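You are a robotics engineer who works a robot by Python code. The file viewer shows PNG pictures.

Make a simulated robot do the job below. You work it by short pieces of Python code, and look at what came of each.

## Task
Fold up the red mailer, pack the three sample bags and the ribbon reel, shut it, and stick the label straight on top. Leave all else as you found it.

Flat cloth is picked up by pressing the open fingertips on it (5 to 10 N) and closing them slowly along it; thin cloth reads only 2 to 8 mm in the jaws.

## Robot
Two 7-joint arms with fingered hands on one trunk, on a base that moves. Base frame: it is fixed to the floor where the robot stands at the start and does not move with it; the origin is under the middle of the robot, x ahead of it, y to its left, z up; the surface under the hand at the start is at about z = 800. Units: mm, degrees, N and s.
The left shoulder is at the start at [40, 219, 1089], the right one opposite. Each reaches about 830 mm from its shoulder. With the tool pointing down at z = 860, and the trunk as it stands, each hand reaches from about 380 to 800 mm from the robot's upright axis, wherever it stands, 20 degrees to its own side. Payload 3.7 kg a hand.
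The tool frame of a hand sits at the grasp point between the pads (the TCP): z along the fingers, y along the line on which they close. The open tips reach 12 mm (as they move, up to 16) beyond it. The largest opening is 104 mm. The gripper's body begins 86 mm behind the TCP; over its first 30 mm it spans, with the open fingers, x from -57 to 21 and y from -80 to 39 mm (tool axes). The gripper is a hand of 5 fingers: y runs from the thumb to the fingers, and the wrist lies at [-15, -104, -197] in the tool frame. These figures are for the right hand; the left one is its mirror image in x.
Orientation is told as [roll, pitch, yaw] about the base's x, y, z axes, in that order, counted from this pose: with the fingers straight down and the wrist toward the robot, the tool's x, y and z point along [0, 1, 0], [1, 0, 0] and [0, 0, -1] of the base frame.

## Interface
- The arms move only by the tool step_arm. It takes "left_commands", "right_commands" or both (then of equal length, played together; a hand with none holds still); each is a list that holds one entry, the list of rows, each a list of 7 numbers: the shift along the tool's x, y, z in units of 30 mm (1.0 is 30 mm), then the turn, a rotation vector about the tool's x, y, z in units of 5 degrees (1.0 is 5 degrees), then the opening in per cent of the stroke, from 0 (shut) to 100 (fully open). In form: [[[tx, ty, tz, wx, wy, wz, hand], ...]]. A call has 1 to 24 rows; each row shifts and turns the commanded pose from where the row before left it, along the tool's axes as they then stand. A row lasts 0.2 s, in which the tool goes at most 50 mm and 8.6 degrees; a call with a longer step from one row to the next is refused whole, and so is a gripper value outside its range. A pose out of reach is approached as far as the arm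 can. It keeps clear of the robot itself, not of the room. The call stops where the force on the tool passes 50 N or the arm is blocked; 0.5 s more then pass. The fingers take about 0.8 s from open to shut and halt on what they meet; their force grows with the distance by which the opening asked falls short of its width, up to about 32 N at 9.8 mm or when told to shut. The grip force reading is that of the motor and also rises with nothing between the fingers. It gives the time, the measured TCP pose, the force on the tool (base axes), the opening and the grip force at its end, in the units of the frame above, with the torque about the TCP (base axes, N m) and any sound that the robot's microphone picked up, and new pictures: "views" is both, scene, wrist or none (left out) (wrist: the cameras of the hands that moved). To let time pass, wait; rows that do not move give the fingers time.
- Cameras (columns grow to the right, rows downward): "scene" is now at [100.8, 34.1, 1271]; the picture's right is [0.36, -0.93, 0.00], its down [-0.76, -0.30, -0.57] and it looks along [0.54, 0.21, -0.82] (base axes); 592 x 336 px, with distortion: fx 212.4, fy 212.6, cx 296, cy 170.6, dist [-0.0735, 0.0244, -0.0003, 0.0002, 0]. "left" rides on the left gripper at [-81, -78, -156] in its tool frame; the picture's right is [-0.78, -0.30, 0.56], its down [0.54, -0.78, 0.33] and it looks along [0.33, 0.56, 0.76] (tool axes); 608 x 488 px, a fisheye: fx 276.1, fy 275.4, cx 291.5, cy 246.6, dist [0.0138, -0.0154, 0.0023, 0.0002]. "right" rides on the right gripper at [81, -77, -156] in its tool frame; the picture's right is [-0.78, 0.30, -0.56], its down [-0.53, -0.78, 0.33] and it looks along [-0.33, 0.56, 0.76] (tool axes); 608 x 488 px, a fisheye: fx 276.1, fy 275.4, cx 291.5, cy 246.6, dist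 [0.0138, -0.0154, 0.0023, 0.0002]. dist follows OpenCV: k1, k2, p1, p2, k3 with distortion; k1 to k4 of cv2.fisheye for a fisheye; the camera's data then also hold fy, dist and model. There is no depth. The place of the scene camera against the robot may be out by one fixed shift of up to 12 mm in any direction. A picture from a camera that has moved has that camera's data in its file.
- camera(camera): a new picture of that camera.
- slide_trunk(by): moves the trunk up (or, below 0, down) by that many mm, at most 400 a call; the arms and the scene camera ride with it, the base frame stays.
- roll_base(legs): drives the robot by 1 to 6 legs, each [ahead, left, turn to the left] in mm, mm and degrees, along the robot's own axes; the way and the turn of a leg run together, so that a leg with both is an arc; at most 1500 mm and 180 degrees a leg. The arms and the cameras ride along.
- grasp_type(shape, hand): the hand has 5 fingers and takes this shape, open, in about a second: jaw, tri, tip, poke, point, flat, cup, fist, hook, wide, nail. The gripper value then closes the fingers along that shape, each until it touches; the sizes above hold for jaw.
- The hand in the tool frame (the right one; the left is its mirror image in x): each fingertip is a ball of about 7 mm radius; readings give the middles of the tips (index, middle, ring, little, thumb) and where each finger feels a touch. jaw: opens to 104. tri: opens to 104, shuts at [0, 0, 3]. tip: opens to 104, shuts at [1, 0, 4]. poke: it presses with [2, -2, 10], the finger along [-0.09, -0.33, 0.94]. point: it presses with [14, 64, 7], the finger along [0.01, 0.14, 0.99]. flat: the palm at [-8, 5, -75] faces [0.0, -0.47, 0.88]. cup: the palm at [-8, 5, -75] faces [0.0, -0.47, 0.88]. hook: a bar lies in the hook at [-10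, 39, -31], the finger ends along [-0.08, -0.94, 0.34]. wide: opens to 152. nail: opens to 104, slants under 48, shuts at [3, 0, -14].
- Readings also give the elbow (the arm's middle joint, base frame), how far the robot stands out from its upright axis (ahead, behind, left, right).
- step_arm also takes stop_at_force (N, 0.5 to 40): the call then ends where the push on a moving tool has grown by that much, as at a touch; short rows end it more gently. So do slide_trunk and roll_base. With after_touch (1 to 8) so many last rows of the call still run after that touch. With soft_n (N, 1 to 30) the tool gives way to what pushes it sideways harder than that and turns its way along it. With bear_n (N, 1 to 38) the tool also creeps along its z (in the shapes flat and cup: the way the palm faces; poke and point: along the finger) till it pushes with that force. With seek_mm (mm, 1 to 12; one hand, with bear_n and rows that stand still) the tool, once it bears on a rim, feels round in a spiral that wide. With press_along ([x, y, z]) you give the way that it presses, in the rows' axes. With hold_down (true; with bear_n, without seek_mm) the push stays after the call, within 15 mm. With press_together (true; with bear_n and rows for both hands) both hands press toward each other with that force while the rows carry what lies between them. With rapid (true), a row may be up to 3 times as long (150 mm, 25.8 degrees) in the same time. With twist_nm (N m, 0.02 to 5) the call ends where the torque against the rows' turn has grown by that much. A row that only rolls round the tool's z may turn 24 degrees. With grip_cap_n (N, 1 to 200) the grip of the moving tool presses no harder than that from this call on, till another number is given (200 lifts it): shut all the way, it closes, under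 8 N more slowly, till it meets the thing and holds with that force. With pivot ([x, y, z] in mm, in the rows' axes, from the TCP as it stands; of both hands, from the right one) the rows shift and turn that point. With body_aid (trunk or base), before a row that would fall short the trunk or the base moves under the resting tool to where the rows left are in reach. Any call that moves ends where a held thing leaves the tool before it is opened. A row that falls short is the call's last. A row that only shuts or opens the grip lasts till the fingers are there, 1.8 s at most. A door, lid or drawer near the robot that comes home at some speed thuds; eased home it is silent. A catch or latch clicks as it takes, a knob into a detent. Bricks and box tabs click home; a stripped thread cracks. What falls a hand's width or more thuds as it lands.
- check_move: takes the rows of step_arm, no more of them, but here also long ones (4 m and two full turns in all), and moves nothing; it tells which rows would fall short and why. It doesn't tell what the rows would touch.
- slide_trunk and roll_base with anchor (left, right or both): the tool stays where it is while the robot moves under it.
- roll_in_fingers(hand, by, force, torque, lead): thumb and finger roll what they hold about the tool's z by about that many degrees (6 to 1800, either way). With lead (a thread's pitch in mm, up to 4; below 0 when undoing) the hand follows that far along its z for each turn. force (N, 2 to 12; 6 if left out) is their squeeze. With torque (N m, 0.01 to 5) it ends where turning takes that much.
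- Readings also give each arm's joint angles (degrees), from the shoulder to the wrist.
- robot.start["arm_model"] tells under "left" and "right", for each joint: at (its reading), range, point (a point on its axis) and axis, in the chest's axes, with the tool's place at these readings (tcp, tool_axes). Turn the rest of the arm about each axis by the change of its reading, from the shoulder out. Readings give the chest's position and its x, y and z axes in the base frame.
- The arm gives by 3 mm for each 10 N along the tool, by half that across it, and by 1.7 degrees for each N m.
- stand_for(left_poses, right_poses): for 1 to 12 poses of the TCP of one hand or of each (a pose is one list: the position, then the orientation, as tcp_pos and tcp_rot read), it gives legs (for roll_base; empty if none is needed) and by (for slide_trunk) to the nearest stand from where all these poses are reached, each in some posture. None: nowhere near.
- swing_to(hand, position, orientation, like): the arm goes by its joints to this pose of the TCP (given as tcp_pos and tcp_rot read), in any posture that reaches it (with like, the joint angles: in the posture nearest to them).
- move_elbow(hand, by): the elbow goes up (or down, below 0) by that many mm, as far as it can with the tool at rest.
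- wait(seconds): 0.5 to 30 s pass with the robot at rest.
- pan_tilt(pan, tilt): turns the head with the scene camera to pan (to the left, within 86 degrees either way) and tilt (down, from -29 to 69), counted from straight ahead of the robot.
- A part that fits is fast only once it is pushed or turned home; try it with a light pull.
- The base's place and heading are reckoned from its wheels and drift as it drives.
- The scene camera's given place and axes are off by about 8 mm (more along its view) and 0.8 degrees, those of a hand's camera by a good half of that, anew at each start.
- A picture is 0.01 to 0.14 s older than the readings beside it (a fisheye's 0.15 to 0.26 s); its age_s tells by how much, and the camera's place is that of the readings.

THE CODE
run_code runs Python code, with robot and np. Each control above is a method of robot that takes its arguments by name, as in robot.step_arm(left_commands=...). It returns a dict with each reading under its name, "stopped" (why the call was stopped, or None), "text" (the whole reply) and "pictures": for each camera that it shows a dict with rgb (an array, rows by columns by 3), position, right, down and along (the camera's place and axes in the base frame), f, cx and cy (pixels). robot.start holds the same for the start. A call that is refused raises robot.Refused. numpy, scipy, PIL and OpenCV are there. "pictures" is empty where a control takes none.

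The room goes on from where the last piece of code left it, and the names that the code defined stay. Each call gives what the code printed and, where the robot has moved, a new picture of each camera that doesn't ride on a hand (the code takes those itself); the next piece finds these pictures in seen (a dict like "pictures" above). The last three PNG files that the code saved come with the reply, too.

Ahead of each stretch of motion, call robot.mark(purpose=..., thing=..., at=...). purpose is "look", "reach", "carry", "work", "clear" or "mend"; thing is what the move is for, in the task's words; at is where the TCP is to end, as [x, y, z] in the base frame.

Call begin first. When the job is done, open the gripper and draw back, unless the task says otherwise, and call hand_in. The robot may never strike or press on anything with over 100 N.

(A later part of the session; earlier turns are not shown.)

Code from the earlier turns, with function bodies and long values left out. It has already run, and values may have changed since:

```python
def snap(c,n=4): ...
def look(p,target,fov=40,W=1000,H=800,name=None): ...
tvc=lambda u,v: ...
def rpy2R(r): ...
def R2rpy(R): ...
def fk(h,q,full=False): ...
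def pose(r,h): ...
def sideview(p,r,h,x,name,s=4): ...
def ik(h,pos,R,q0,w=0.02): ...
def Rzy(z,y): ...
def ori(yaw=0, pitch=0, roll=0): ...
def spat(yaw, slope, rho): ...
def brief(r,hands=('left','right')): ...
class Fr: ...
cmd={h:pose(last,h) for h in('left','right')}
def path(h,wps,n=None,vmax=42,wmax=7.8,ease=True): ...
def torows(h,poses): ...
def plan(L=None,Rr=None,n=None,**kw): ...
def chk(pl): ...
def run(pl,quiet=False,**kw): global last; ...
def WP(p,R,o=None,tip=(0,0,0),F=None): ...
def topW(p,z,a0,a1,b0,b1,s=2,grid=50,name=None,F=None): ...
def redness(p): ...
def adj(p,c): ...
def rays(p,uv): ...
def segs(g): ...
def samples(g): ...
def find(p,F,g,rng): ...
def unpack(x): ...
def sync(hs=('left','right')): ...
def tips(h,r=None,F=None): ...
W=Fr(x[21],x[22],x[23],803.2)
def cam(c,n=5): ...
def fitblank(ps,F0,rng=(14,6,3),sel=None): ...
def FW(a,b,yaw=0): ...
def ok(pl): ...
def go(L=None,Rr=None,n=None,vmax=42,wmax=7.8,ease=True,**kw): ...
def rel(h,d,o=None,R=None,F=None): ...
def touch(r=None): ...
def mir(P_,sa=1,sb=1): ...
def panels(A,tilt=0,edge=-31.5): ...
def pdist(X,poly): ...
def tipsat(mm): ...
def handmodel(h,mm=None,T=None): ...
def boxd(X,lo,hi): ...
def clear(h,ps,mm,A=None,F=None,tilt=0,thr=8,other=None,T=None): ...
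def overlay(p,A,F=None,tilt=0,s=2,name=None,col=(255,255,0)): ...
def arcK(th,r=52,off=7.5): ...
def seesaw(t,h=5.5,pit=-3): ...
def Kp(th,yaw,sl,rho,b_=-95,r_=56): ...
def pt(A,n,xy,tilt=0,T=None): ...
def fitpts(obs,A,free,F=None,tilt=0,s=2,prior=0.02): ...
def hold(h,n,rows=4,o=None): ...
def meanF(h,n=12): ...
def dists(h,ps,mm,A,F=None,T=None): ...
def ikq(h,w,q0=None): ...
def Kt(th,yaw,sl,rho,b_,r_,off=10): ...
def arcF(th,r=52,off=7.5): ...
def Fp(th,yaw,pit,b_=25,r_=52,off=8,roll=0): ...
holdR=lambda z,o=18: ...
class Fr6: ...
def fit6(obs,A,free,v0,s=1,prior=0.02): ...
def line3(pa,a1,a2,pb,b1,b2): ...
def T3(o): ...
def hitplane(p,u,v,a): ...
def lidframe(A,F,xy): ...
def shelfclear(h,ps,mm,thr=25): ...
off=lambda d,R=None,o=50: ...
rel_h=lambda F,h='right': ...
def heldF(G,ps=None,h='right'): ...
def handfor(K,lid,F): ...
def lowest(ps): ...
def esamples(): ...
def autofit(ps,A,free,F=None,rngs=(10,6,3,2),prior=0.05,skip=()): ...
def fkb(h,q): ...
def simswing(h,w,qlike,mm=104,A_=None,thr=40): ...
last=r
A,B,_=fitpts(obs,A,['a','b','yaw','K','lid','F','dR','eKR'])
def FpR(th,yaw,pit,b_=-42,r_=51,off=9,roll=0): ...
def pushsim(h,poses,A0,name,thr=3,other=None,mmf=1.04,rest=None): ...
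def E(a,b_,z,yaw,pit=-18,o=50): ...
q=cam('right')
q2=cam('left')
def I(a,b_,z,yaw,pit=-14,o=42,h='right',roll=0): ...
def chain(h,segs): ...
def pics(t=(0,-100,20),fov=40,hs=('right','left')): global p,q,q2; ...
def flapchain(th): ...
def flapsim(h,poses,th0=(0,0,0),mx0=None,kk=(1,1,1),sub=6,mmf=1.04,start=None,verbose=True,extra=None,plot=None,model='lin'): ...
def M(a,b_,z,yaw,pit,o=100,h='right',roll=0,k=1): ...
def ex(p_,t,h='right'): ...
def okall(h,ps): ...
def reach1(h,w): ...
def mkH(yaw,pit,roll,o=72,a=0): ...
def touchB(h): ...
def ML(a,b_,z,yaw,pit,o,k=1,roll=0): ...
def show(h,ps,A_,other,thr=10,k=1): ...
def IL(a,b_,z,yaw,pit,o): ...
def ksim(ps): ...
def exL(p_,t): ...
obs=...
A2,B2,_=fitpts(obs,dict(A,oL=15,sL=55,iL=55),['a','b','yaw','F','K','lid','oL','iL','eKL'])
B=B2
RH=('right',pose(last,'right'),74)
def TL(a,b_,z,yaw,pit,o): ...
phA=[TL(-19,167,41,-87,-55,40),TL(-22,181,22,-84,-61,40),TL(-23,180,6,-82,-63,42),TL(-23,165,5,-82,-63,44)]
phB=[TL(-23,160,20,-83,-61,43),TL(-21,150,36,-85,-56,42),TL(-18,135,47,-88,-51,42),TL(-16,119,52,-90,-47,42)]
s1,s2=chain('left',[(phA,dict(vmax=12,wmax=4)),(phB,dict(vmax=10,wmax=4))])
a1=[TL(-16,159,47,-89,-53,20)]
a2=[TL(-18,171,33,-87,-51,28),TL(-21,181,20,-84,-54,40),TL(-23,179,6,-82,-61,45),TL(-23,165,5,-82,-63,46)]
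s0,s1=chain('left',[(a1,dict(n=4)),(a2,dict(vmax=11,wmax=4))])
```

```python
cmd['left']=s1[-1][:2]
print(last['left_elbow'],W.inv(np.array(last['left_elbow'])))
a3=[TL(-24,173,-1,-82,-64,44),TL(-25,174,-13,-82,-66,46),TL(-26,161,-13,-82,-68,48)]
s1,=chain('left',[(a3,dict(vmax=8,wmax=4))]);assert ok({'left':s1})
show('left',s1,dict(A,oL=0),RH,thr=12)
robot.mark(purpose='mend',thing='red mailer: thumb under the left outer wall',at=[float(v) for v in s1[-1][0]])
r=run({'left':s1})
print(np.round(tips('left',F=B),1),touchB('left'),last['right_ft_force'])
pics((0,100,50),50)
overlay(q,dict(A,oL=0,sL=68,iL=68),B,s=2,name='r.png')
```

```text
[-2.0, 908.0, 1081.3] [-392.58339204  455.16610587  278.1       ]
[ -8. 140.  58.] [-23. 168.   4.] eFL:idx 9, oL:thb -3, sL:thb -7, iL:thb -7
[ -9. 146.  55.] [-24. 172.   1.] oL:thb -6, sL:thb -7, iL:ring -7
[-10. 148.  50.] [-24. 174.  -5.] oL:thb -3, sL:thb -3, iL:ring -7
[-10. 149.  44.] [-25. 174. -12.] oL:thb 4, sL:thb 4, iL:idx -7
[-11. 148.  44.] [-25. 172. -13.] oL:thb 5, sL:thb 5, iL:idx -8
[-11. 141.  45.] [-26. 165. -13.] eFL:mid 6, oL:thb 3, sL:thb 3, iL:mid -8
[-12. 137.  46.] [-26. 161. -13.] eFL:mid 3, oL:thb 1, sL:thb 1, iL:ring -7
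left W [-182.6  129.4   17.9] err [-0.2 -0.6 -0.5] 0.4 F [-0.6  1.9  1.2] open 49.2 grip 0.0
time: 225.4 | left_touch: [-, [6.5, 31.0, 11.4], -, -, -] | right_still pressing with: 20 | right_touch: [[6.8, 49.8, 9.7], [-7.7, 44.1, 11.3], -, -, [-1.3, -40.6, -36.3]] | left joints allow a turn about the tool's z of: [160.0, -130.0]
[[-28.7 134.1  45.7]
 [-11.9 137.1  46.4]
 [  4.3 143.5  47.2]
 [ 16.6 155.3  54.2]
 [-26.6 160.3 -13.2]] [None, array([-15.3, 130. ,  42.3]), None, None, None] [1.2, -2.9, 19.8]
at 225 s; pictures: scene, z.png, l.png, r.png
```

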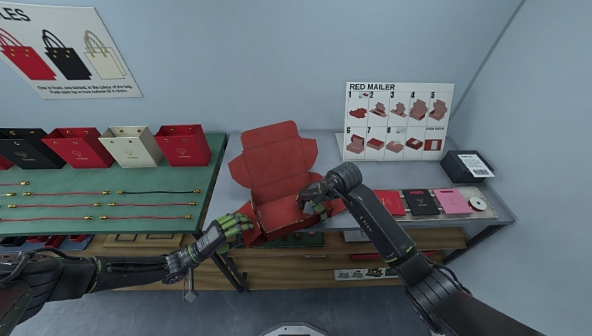

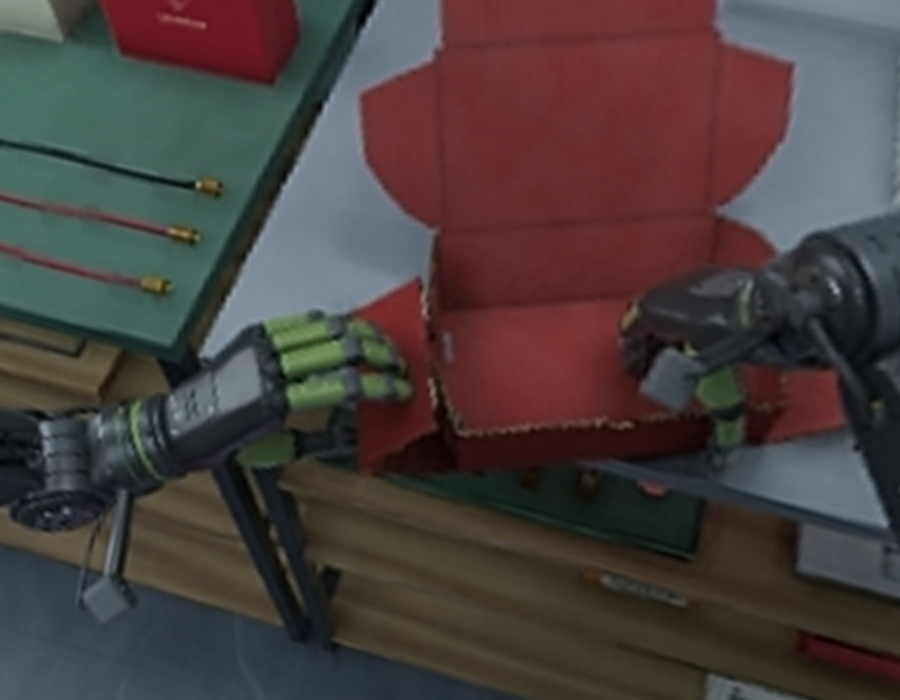

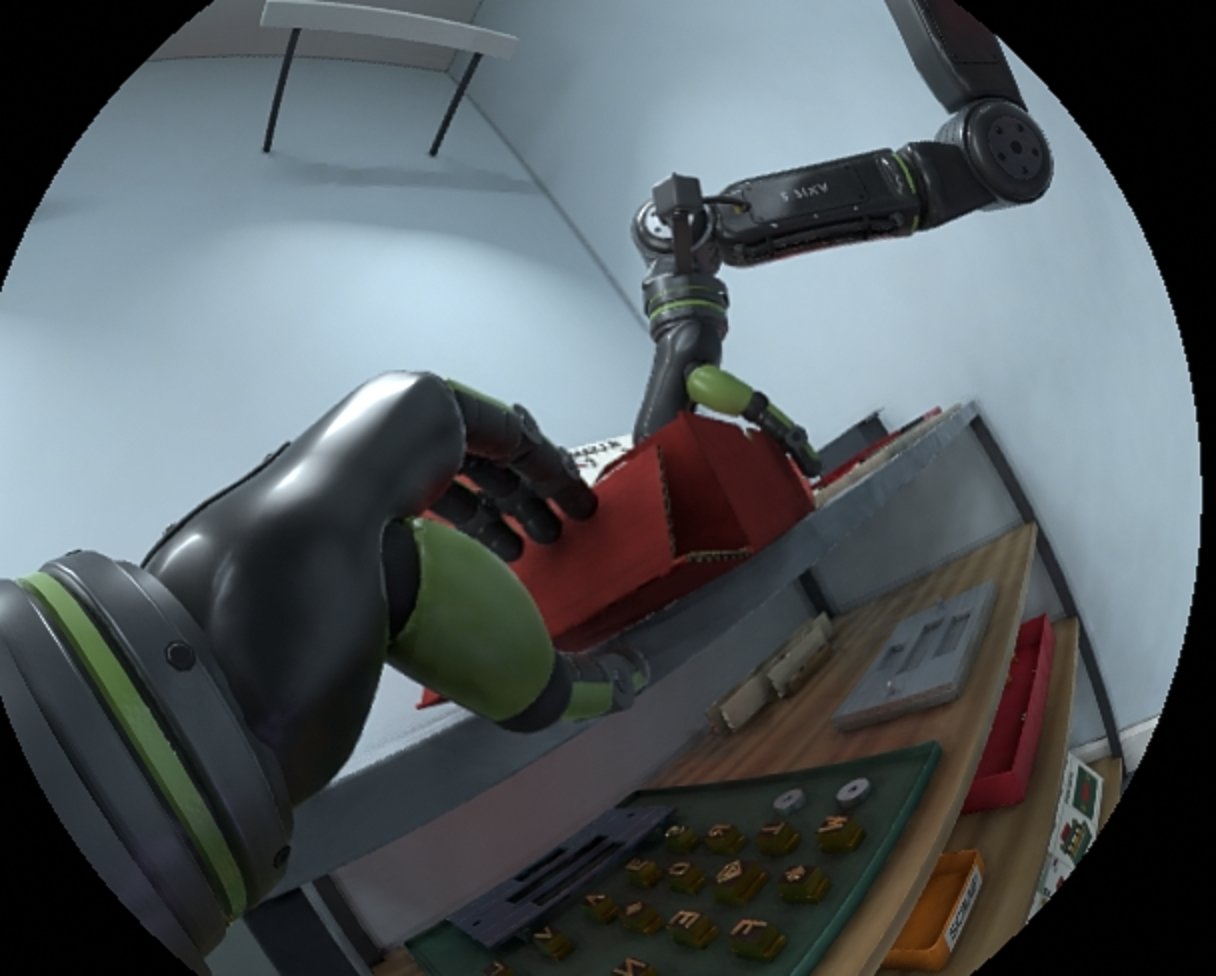

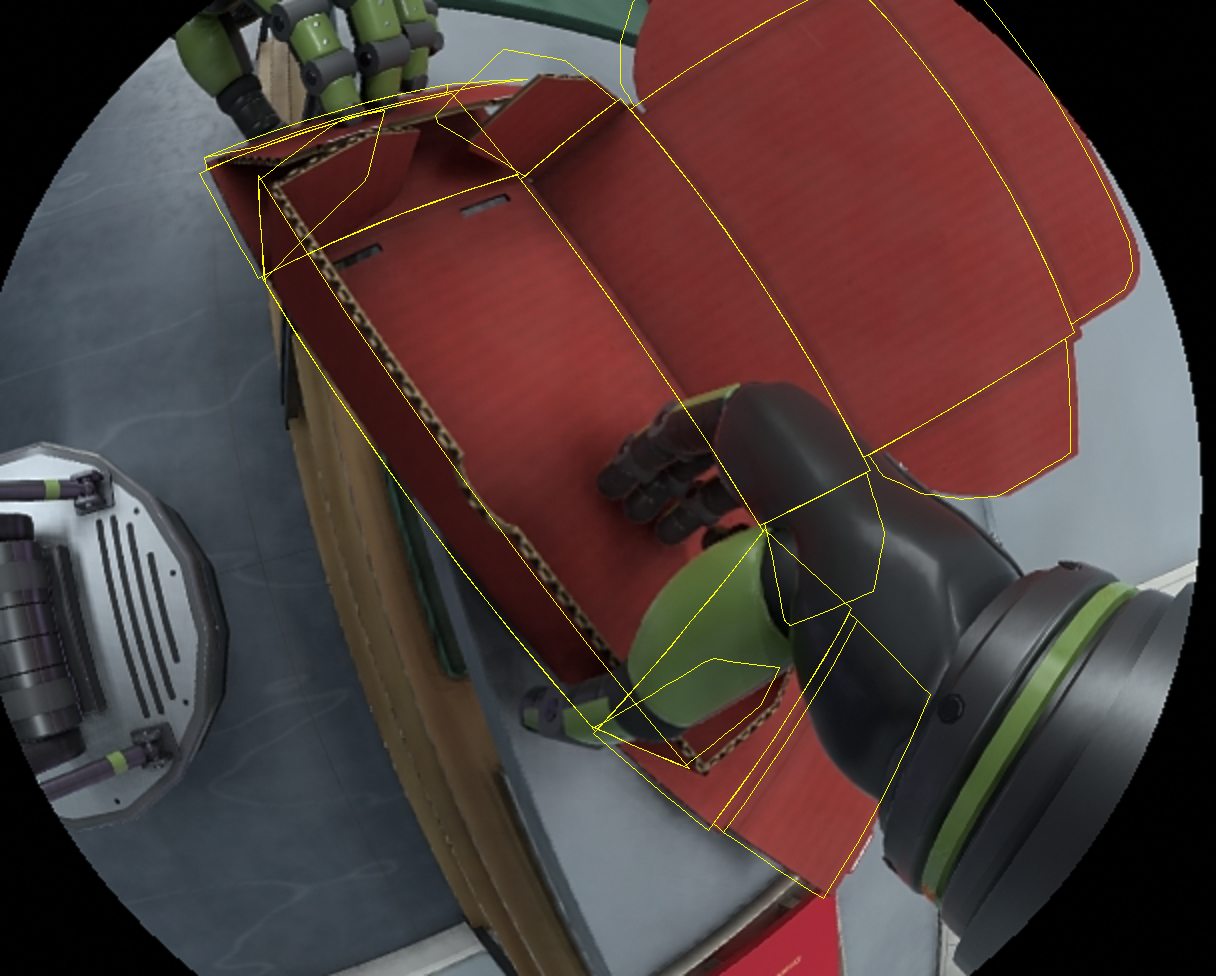

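```python
obs=[(q,'base',(35,101.5),484,205),(q,'base',(-35,101.5),357,256),(q,'F',(-129.5,-105),704,772),(q,'F',(-129.5,105),276,186),(q,'oL',(-67.5,171.5),205,163),(q,'dR',(233,-152),1078,454),(q,'lid',(259,-97.5),1082,337),
 (q,'eKL',(72,167),466,143),(q,'eKL',(111.5,167),536,76),(q,'eFL',(-111.5,167),417,130),(q,'iR',(-61,-239),828,893),
 (q2,'oL',(-67.5,171.5),689,559),(q2,'oL',(67.5,171.5),417,707),(q2,'iL',(-61,239),660,446),(q2,'F',(-129.5,105),682,412),(q2,'base',(-66.5,108.5),752,553)]
A2,B2,_=fitpts(obs,dict(A,oL=8,sL=68,iL=68),['a','b','yaw','F','K','oL','iL','eKL','eFL','oR'])
overlay(q,A2,B2,s=2,name='r.png');overlay(q2,A2,B2,s=2,name='l.png')
print(np.round(tips('left',F=B2),1))
```

```text
{'a': -99.7, 'b': -6.5, 'yaw': 21.9, 'F': 85.6, 'K': 60.2, 'oL': 10.7, 'iL': 64.0, 'eKL': 79.4, 'eFL': 78.3, 'oR': 23.4} res [1.7 5.4 0.6 2.9 0.8 3.7 3.6 3.1 1.5 1.7 0.3 4.2 0.9 4.2 4.9 4.5]
[[-30.  140.   45.7]
 [-13.1 142.8  46.4]
 [  3.1 149.   47.2]
 [ 15.5 160.7  54.2]
 [-27.6 166.2 -13.2]]
at 225 s; pictures: r.png, l.png
```

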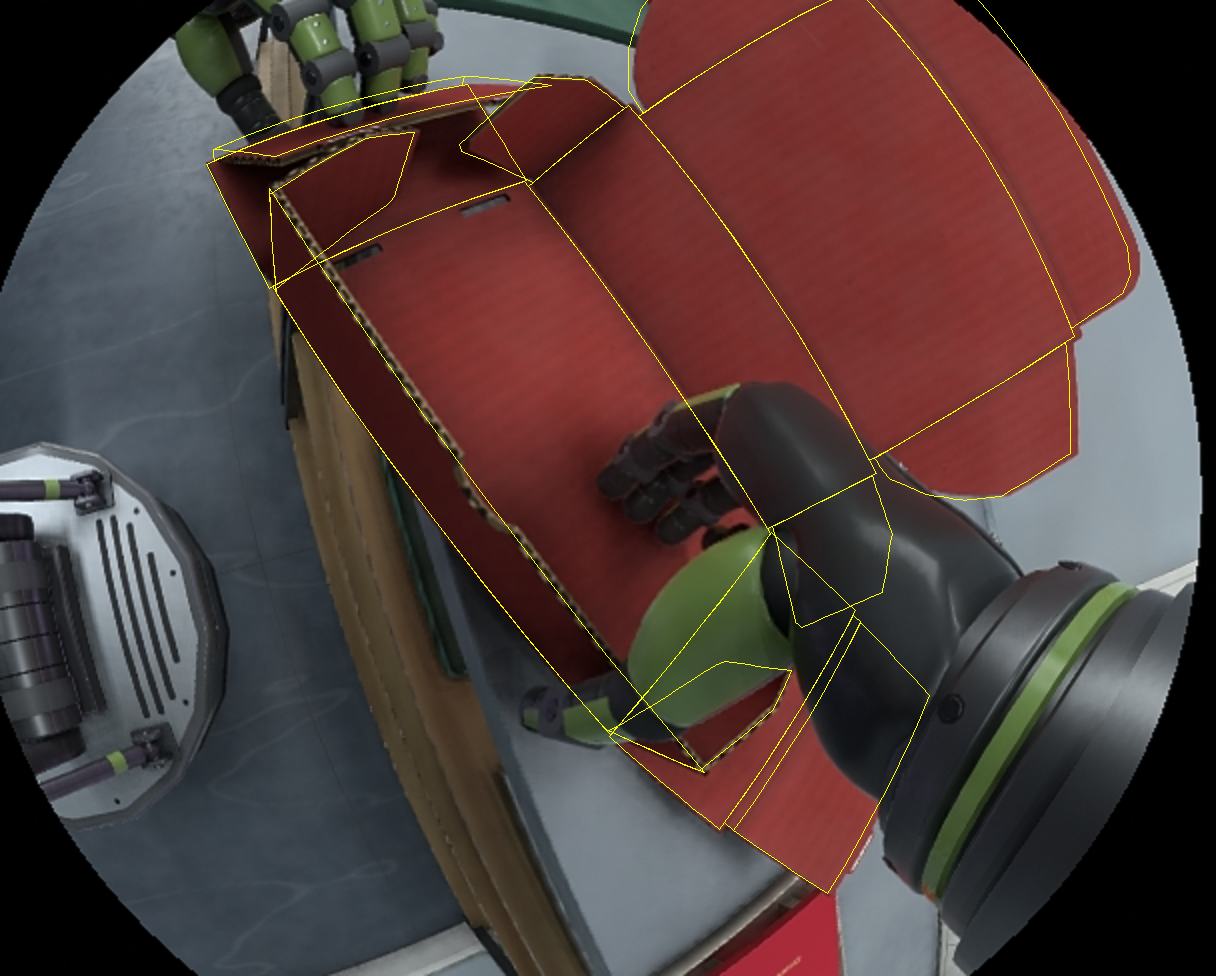

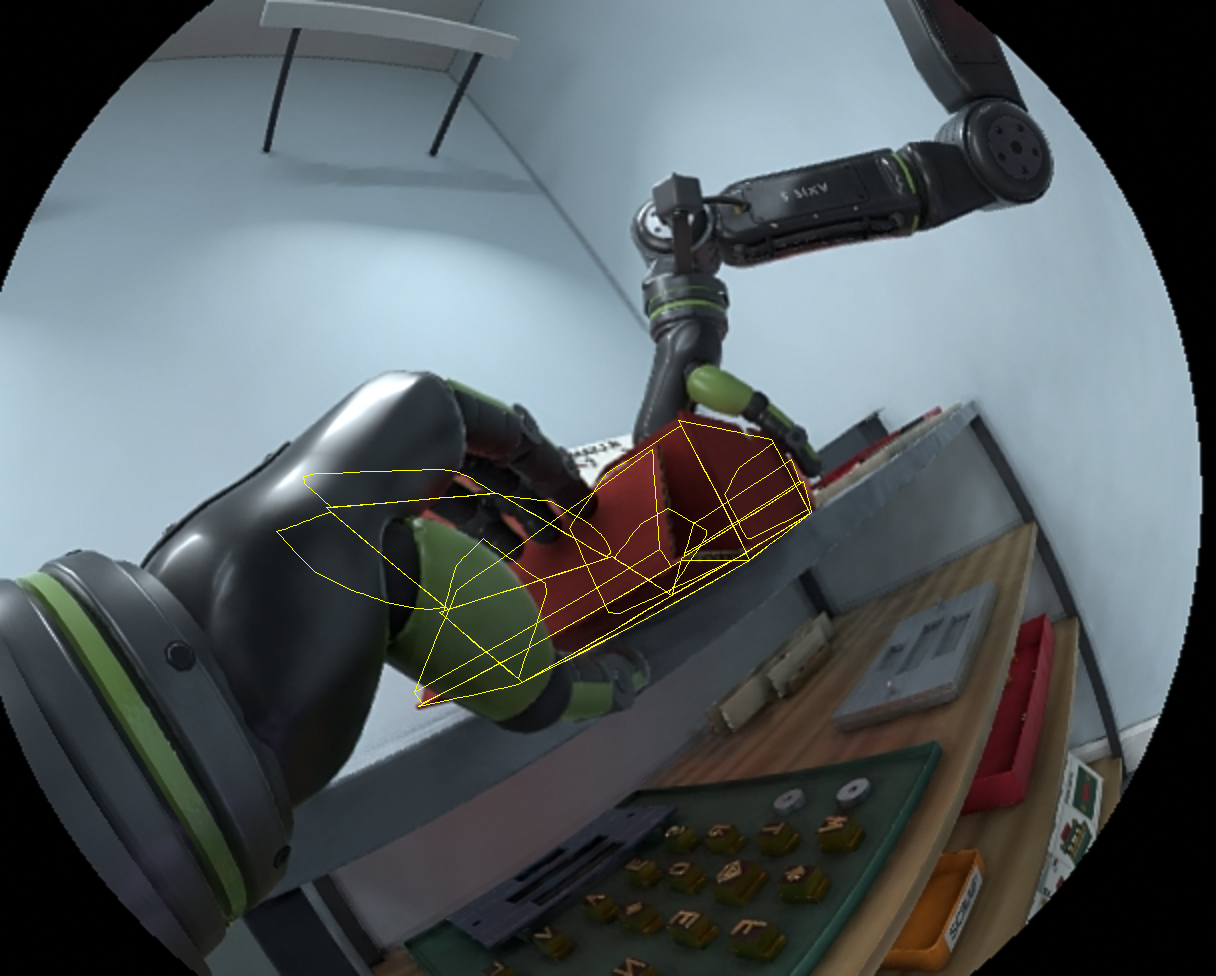

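```python
B=FW(-100,-5.5,21.8);A.update(A2)
RH=('right',pose(last,'right'),74)
phB=[TL(-26,161,0,-82,-67,36),TL(-25,161,11,-83,-63,36),TL(-24,157,24,-84,-60,40),TL(-22,148,37,-86,-54,41),TL(-19,134,47,-88,-49,41),TL(-16,119,52,-90,-46,41)]
s2,=chain('left',[(phB,dict(vmax=10,wmax=4))]);print(len(s2));assert ok({'left':s2})
flapsim('left',s2,th0=(10,64,64),extra=exL)
robot.mark(purpose='work',thing='red mailer: left side wall',at=[float(v) for v in s2[-1][0]])
r=run({'left':s2})
print(np.round(tips('left',F=B),1),touchB('left'),last['right_ft_force'])
pics((0,100,50),50)
A1=dict(A,oL=88,sL=35,iL=28,eFL=90,eKL=90)
overlay(q,A1,B,s=2,name='r.png')
```

```text
12
o6 s72 i64 tip(122,51) pen0.2 ['idx/i'] | 
o14 s71 i62 tip(117,56) pen0.3 ['idx/i', 'thb/o'] | 
o23 s67 i58 tip(113,64) pen0.2 ['idx/i', 'mid/i', 'thb/o'] | 
o30 s63 i54 tip(109,72) pen0.1 ['idx/i', 'mid/i', 'thb/o'] | 
o37 s59 i50 tip(105,79) pen0.1 ['idx/i', 'mid/i', 'thb/o'] | 
o45 s56 i47 tip(98,84) pen0.2 ['mid/i', 'thb/o'] | 
o53 s53 i44 tip(90,87) pen0.2 ['mid/i', 'thb/o'] | 
o60 s50 i41 tip(81,91) pen0.2 ['mid/i', 'thb/o'] | 
o68 s46 i37 tip(73,93) pen0.2 ['mid/i', 'thb/o'] | 
o76 s43 i34 tip(64,95) pen0.2 ['mid/i', 'thb/o'] | 
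o84 s38 i30 tip(55,97) pen0.1 ['mid/i', 'thb/o'] | 
o88 s36 i28 tip(51,97) pen0.1 ['mid/i', 'thb/o'] | 
left W [-152.8   82.6   73.6] err [-0.4  0.3 -1.5] 0.5 F [-1.9  2.3 -1.6] open 40.7 grip 0.0
time: 228.2 | left_touch: [-, -, -, -, [0.4, -18.6, 5.5]] | right_still pressing with: 20 | right_touch: [[6.9, 50.1, 10.0], [-8.1, 44.0, 10.0], -, -, [-0.5, -40.0, -35.9]] | left joints allow a turn about the tool's z of: [240.0, -80.0]
[[-22.2  80.4  89.6]
 [ -5.3  80.7  91.4]
 [ 12.4  81.7  93.8]
 [ 26.3  89.1 103.2]
 [-15.9 115.3  56.8]] [None, None, None, None, array([-16. , 110.5,  56.5])] [1.0, -4.6, 20.2]
at 228 s; pictures: scene, z.png, l.png, r.png
```

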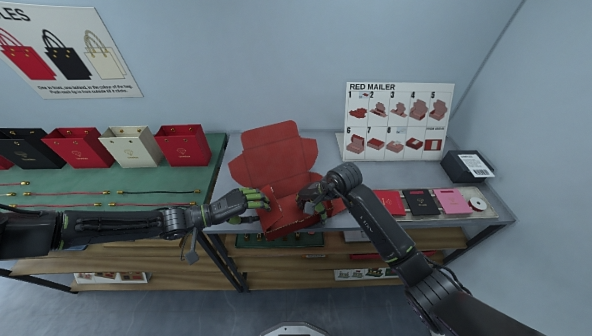

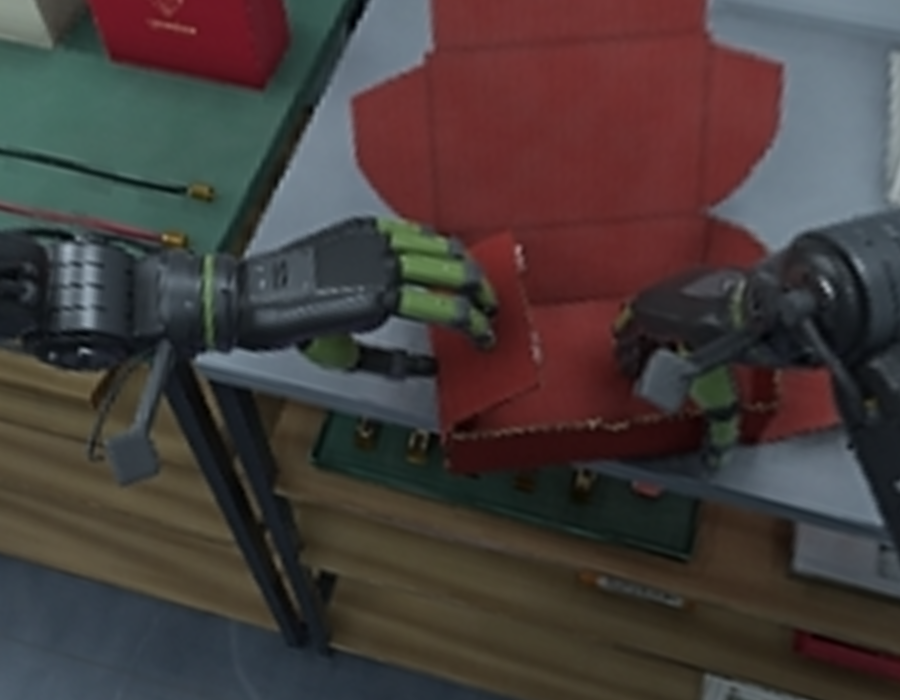

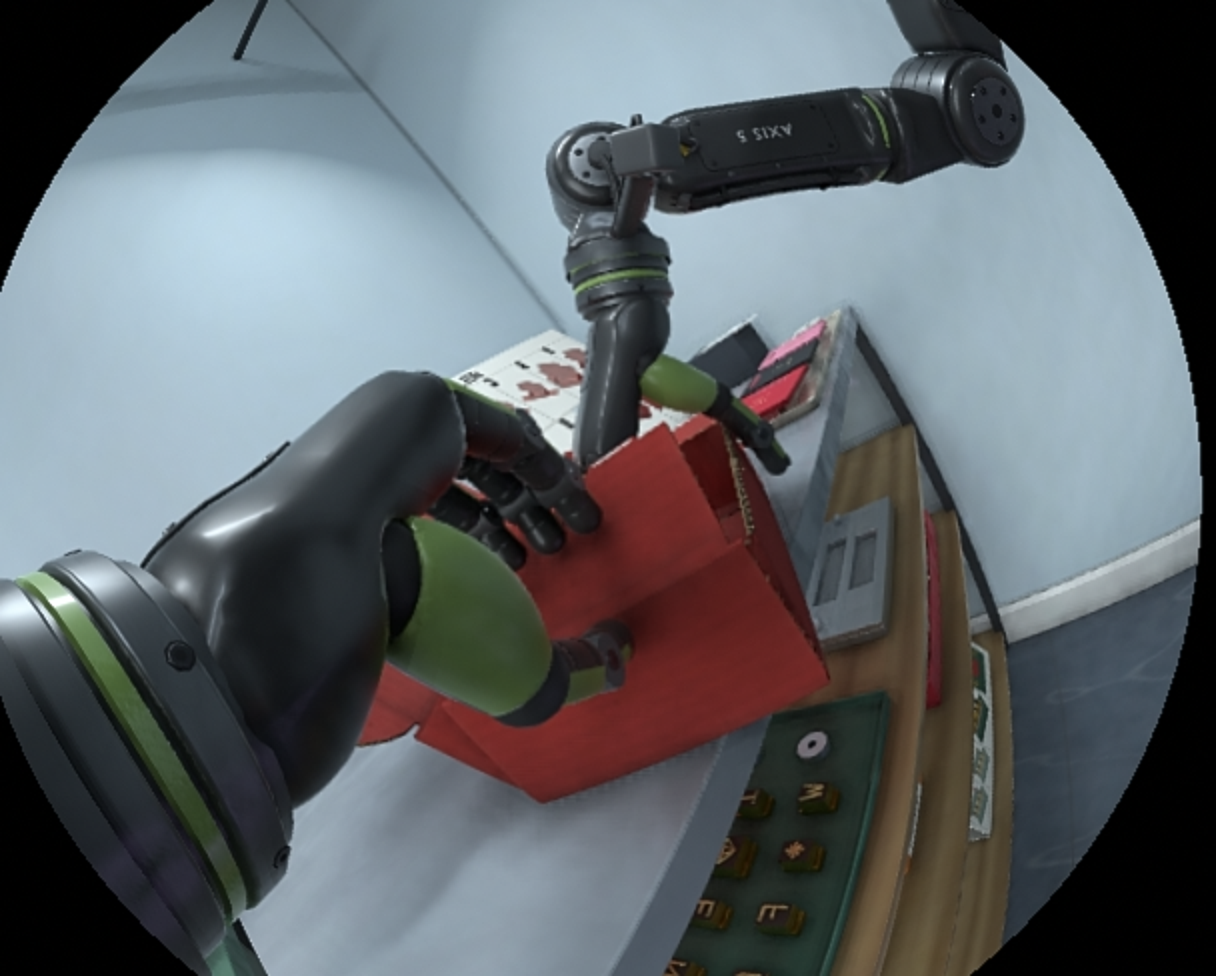

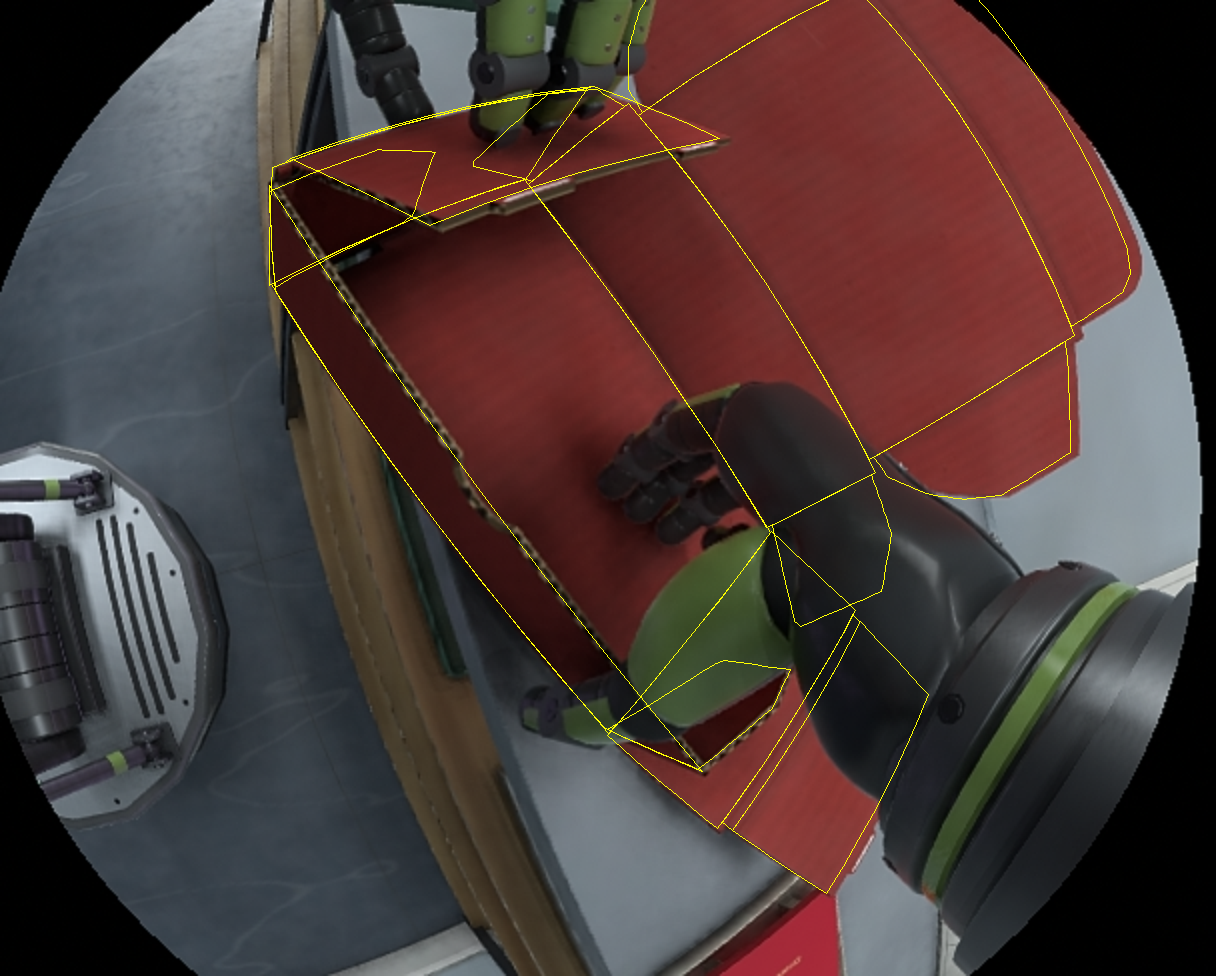

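```python
A.update(oL=89,sL=35,iL=28,eFL=90,eKL=90)
ov=[TL(-16,119,47,-90,-38,40),TL(-16,118.5,40,-90,-27,39)]
s3,=chain('left',[(ov,dict(vmax=6,wmax=3))]);print(len(s3));assert ok({'left':s3})
show('left',s3,A,RH,thr=-20)
robot.mark(purpose='work',thing='red mailer: left inner wall',at=[float(v) for v in s3[-1][0]])
r=run({'left':s3},stop_at_force=9)
print(np.round(tips('left',F=B),1),touchB('left'),last['right_ft_force'])
pics((0,100,50),50)
A1=dict(A,oL=89,sL=48,iL=48,eFL=90,eKL=90)
overlay(q,A1,B,s=2,name='r.png')
```

```text
9
[-5. 78. 91.] [-16. 119.  51.] 
[-5. 76. 87.] [-16. 119.  50.] 
[-5. 75. 84.] [-16. 119.  48.] 
[-5. 74. 80.] [-16. 119.  47.] 
[-5. 73. 76.] [-16. 119.  45.] 
[-5. 72. 73.] [-16. 119.  44.] 
[-5. 70. 69.] [-16. 119.  42.] 
[-5. 69. 65.] [-16. 119.  41.] 
[-5. 69. 64.] [-16. 118.  40.] 
left W [-152.6   82.4   71.4] err [-2.5  5.7 15.8] 8.5 F [-1.6  3.8  2.1] open 39.0 grip 0.0
time: 230.0 | left_touch: [[-8.9, 25.2, 11.2], -, -, -, [-0.4, -16.2, 5.0]] | right_still pressing with: 20 | right_touch: [[7.0, 50.1, 9.7], [-7.5, 44.3, 10.7], -, -, [-0.3, -40.1, -36.3]] | left joints allow a turn about the tool's z of: [250.0, -10.0] | stopped in row 6 (left hand): the force on the tool changed by as much as was asked; the commanded pose now lies on the row's line, as far along as the tool got
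[[-21.7  79.8  83.5]
 [ -4.9  78.7  84.7]
 [ 12.3  78.   87.8]
 [ 26.2  83.5  98.3]
 [-16.3 118.6  57.8]] [array([-25.1,  74.2,  76.9]), None, None, None, array([-16.6, 111.4,  57.9])] [2.0, -2.9, 19.2]
at 230 s; pictures: scene, z.png, l.png, r.png
```

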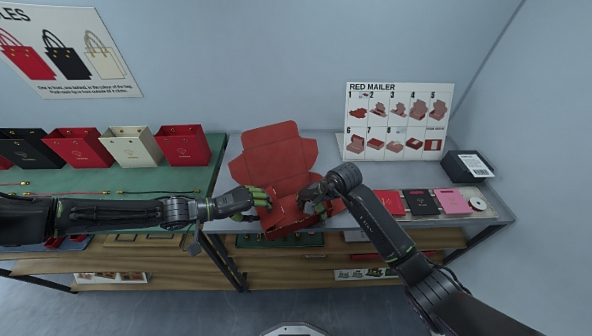

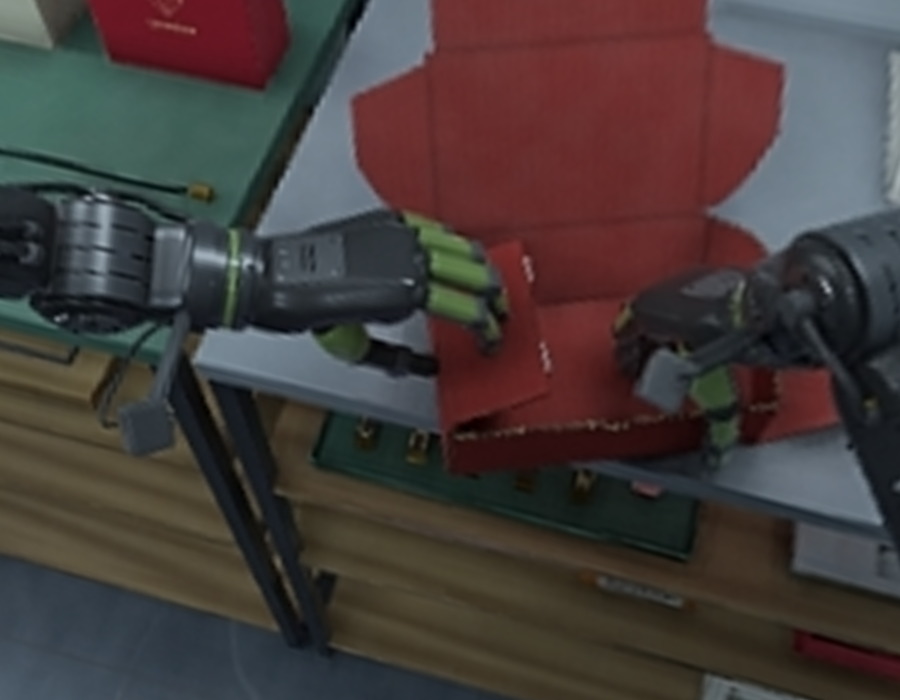

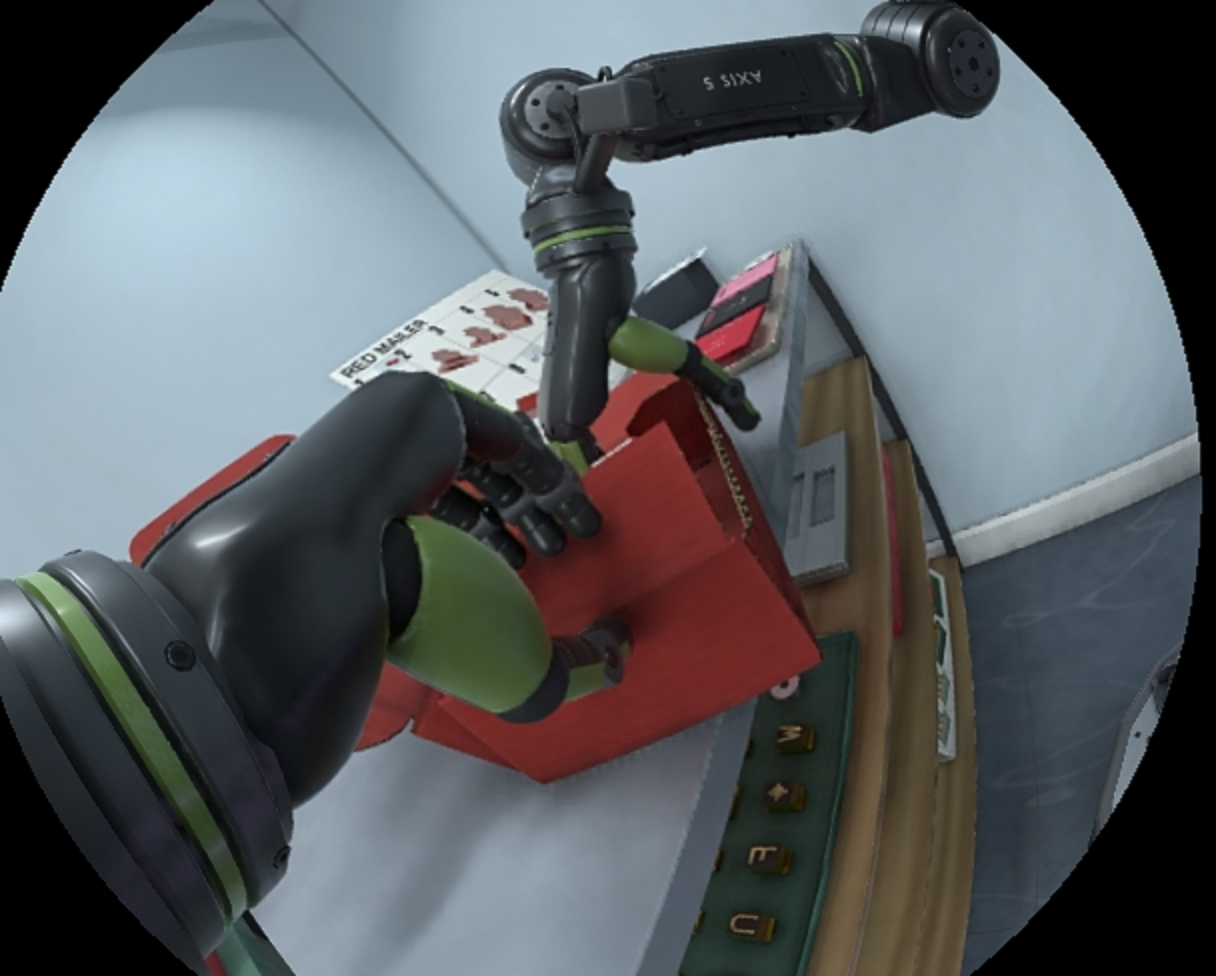

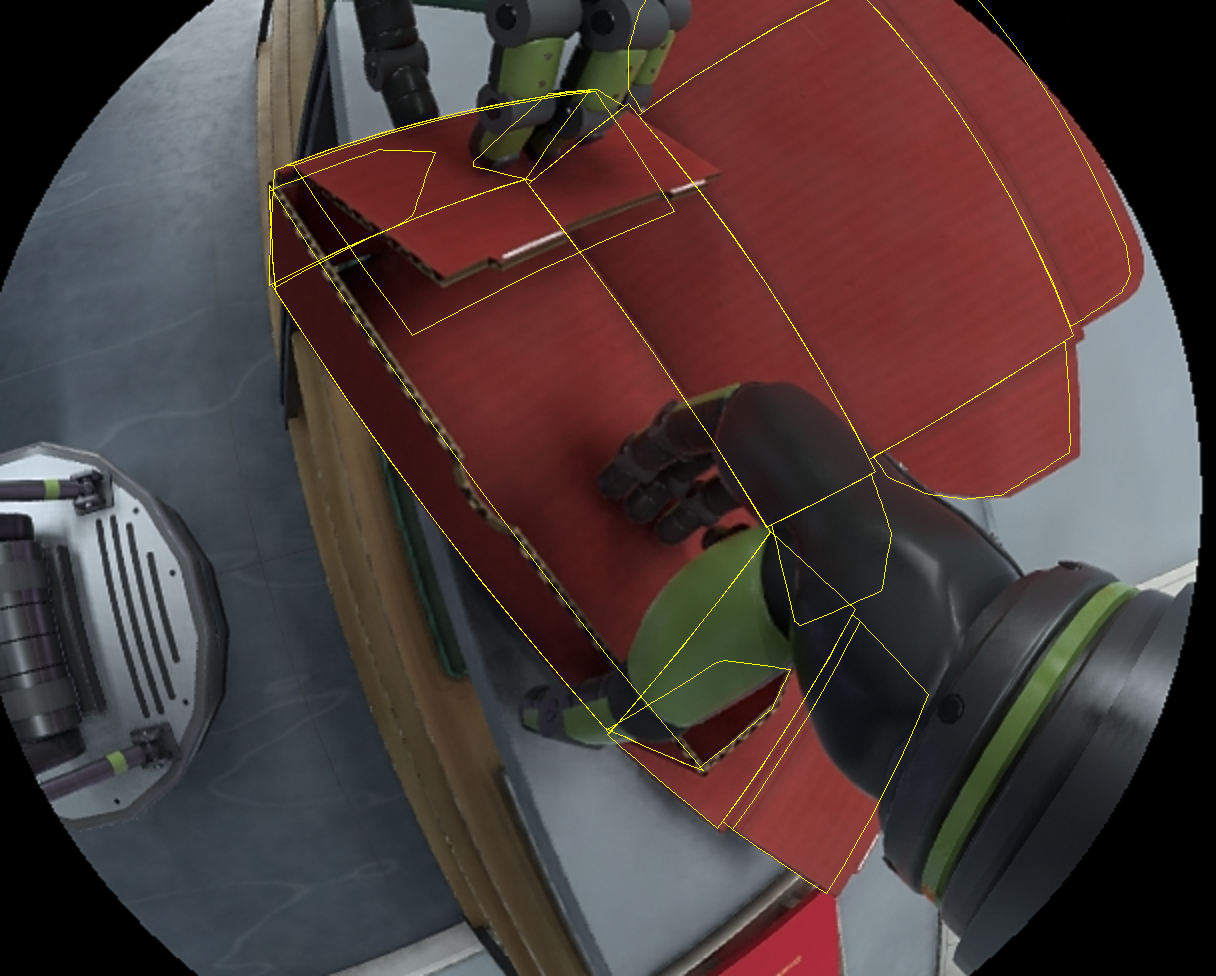

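```python
def bori(R):
    return np.round(R2rpy(B.R.T@R),1)
print(bori(cmd['left'][1]),bori(pose(last,'right')[1]))
w=ML(-5,79,83,-90,-34,37)
robot.mark(purpose='work',thing='red mailer: hold left inner wall',at=[float(v) for v in w[0]])
go([w],None,n=2)
r=hold('left',4.5,rows=5)
print(np.round(tips('left',F=B),1),touchB('left'),B.R.T@np.array(last['left_ft_force']))
pics((0,0,50),50)
A.update(oL=89,sL=30,iL=46)
overlay(q,A,B,s=2,name='r.png');overlay(q2,A,B,s=2,name='l.png')
```

```text
[ -0.2 -35.5 -90. ] [-0.3  9.9 21.6]
left W [-152.1   83.5   71.4] err [ 0.9 -0.6 -0.9] 0.3 F [-0.1  3.5  2.7] open 34.5 grip 0.1
time: 230.8 | left_touch: [[-10.0, 25.1, 12.4], -, -, -, [0.4, -15.0, 6.3]] | right_still pressing with: 20 | right_touch: [[6.7, 50.3, 10.3], [-8.0, 43.5, 10.7], -, -, [-0.9, -40.0, -36.2]] | left joints allow a turn about the tool's z of: [250.0, -10.0]
left W [-152.7   83.7   71.2] err [ 0.3 -0.4 -1.1] 0.3 F [-0.6  1.5  2.8] open 37.2 grip 0.1
time: 232.0 | left_mean force: [-1.23, 2.14, 3.09] | left_still pressing with: 4.5 | left_touch: [[-9.7, 24.5, 11.7], -, -, -, [0.0, -15.8, 4.4]] | right_mean force: [0.9, -3.3, 20.0] | right_still pressing with: 20 | right_touch: [[6.3, 49.2, 9.5], [-8.0, 44.2, 11.0], -, -, [-0.8, -39.9, -36.3]] | left joints allow a turn about the tool's z of: [250.0, -10.0]
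[[-21.6  81.   82.2]
 [ -4.9  81.   82.8]
 [ 12.4  81.   85.5]
 [ 25.4  86.1  96.7]
 [-16.  118.1  58.9]] [array([-25.5,  75.5,  75.1]), None, None, None, array([-15.8, 113.1,  58.8])] [0.03220382 1.56491626 2.8       ]
at 232 s; pictures: scene, z.png, r.png, l.png
```

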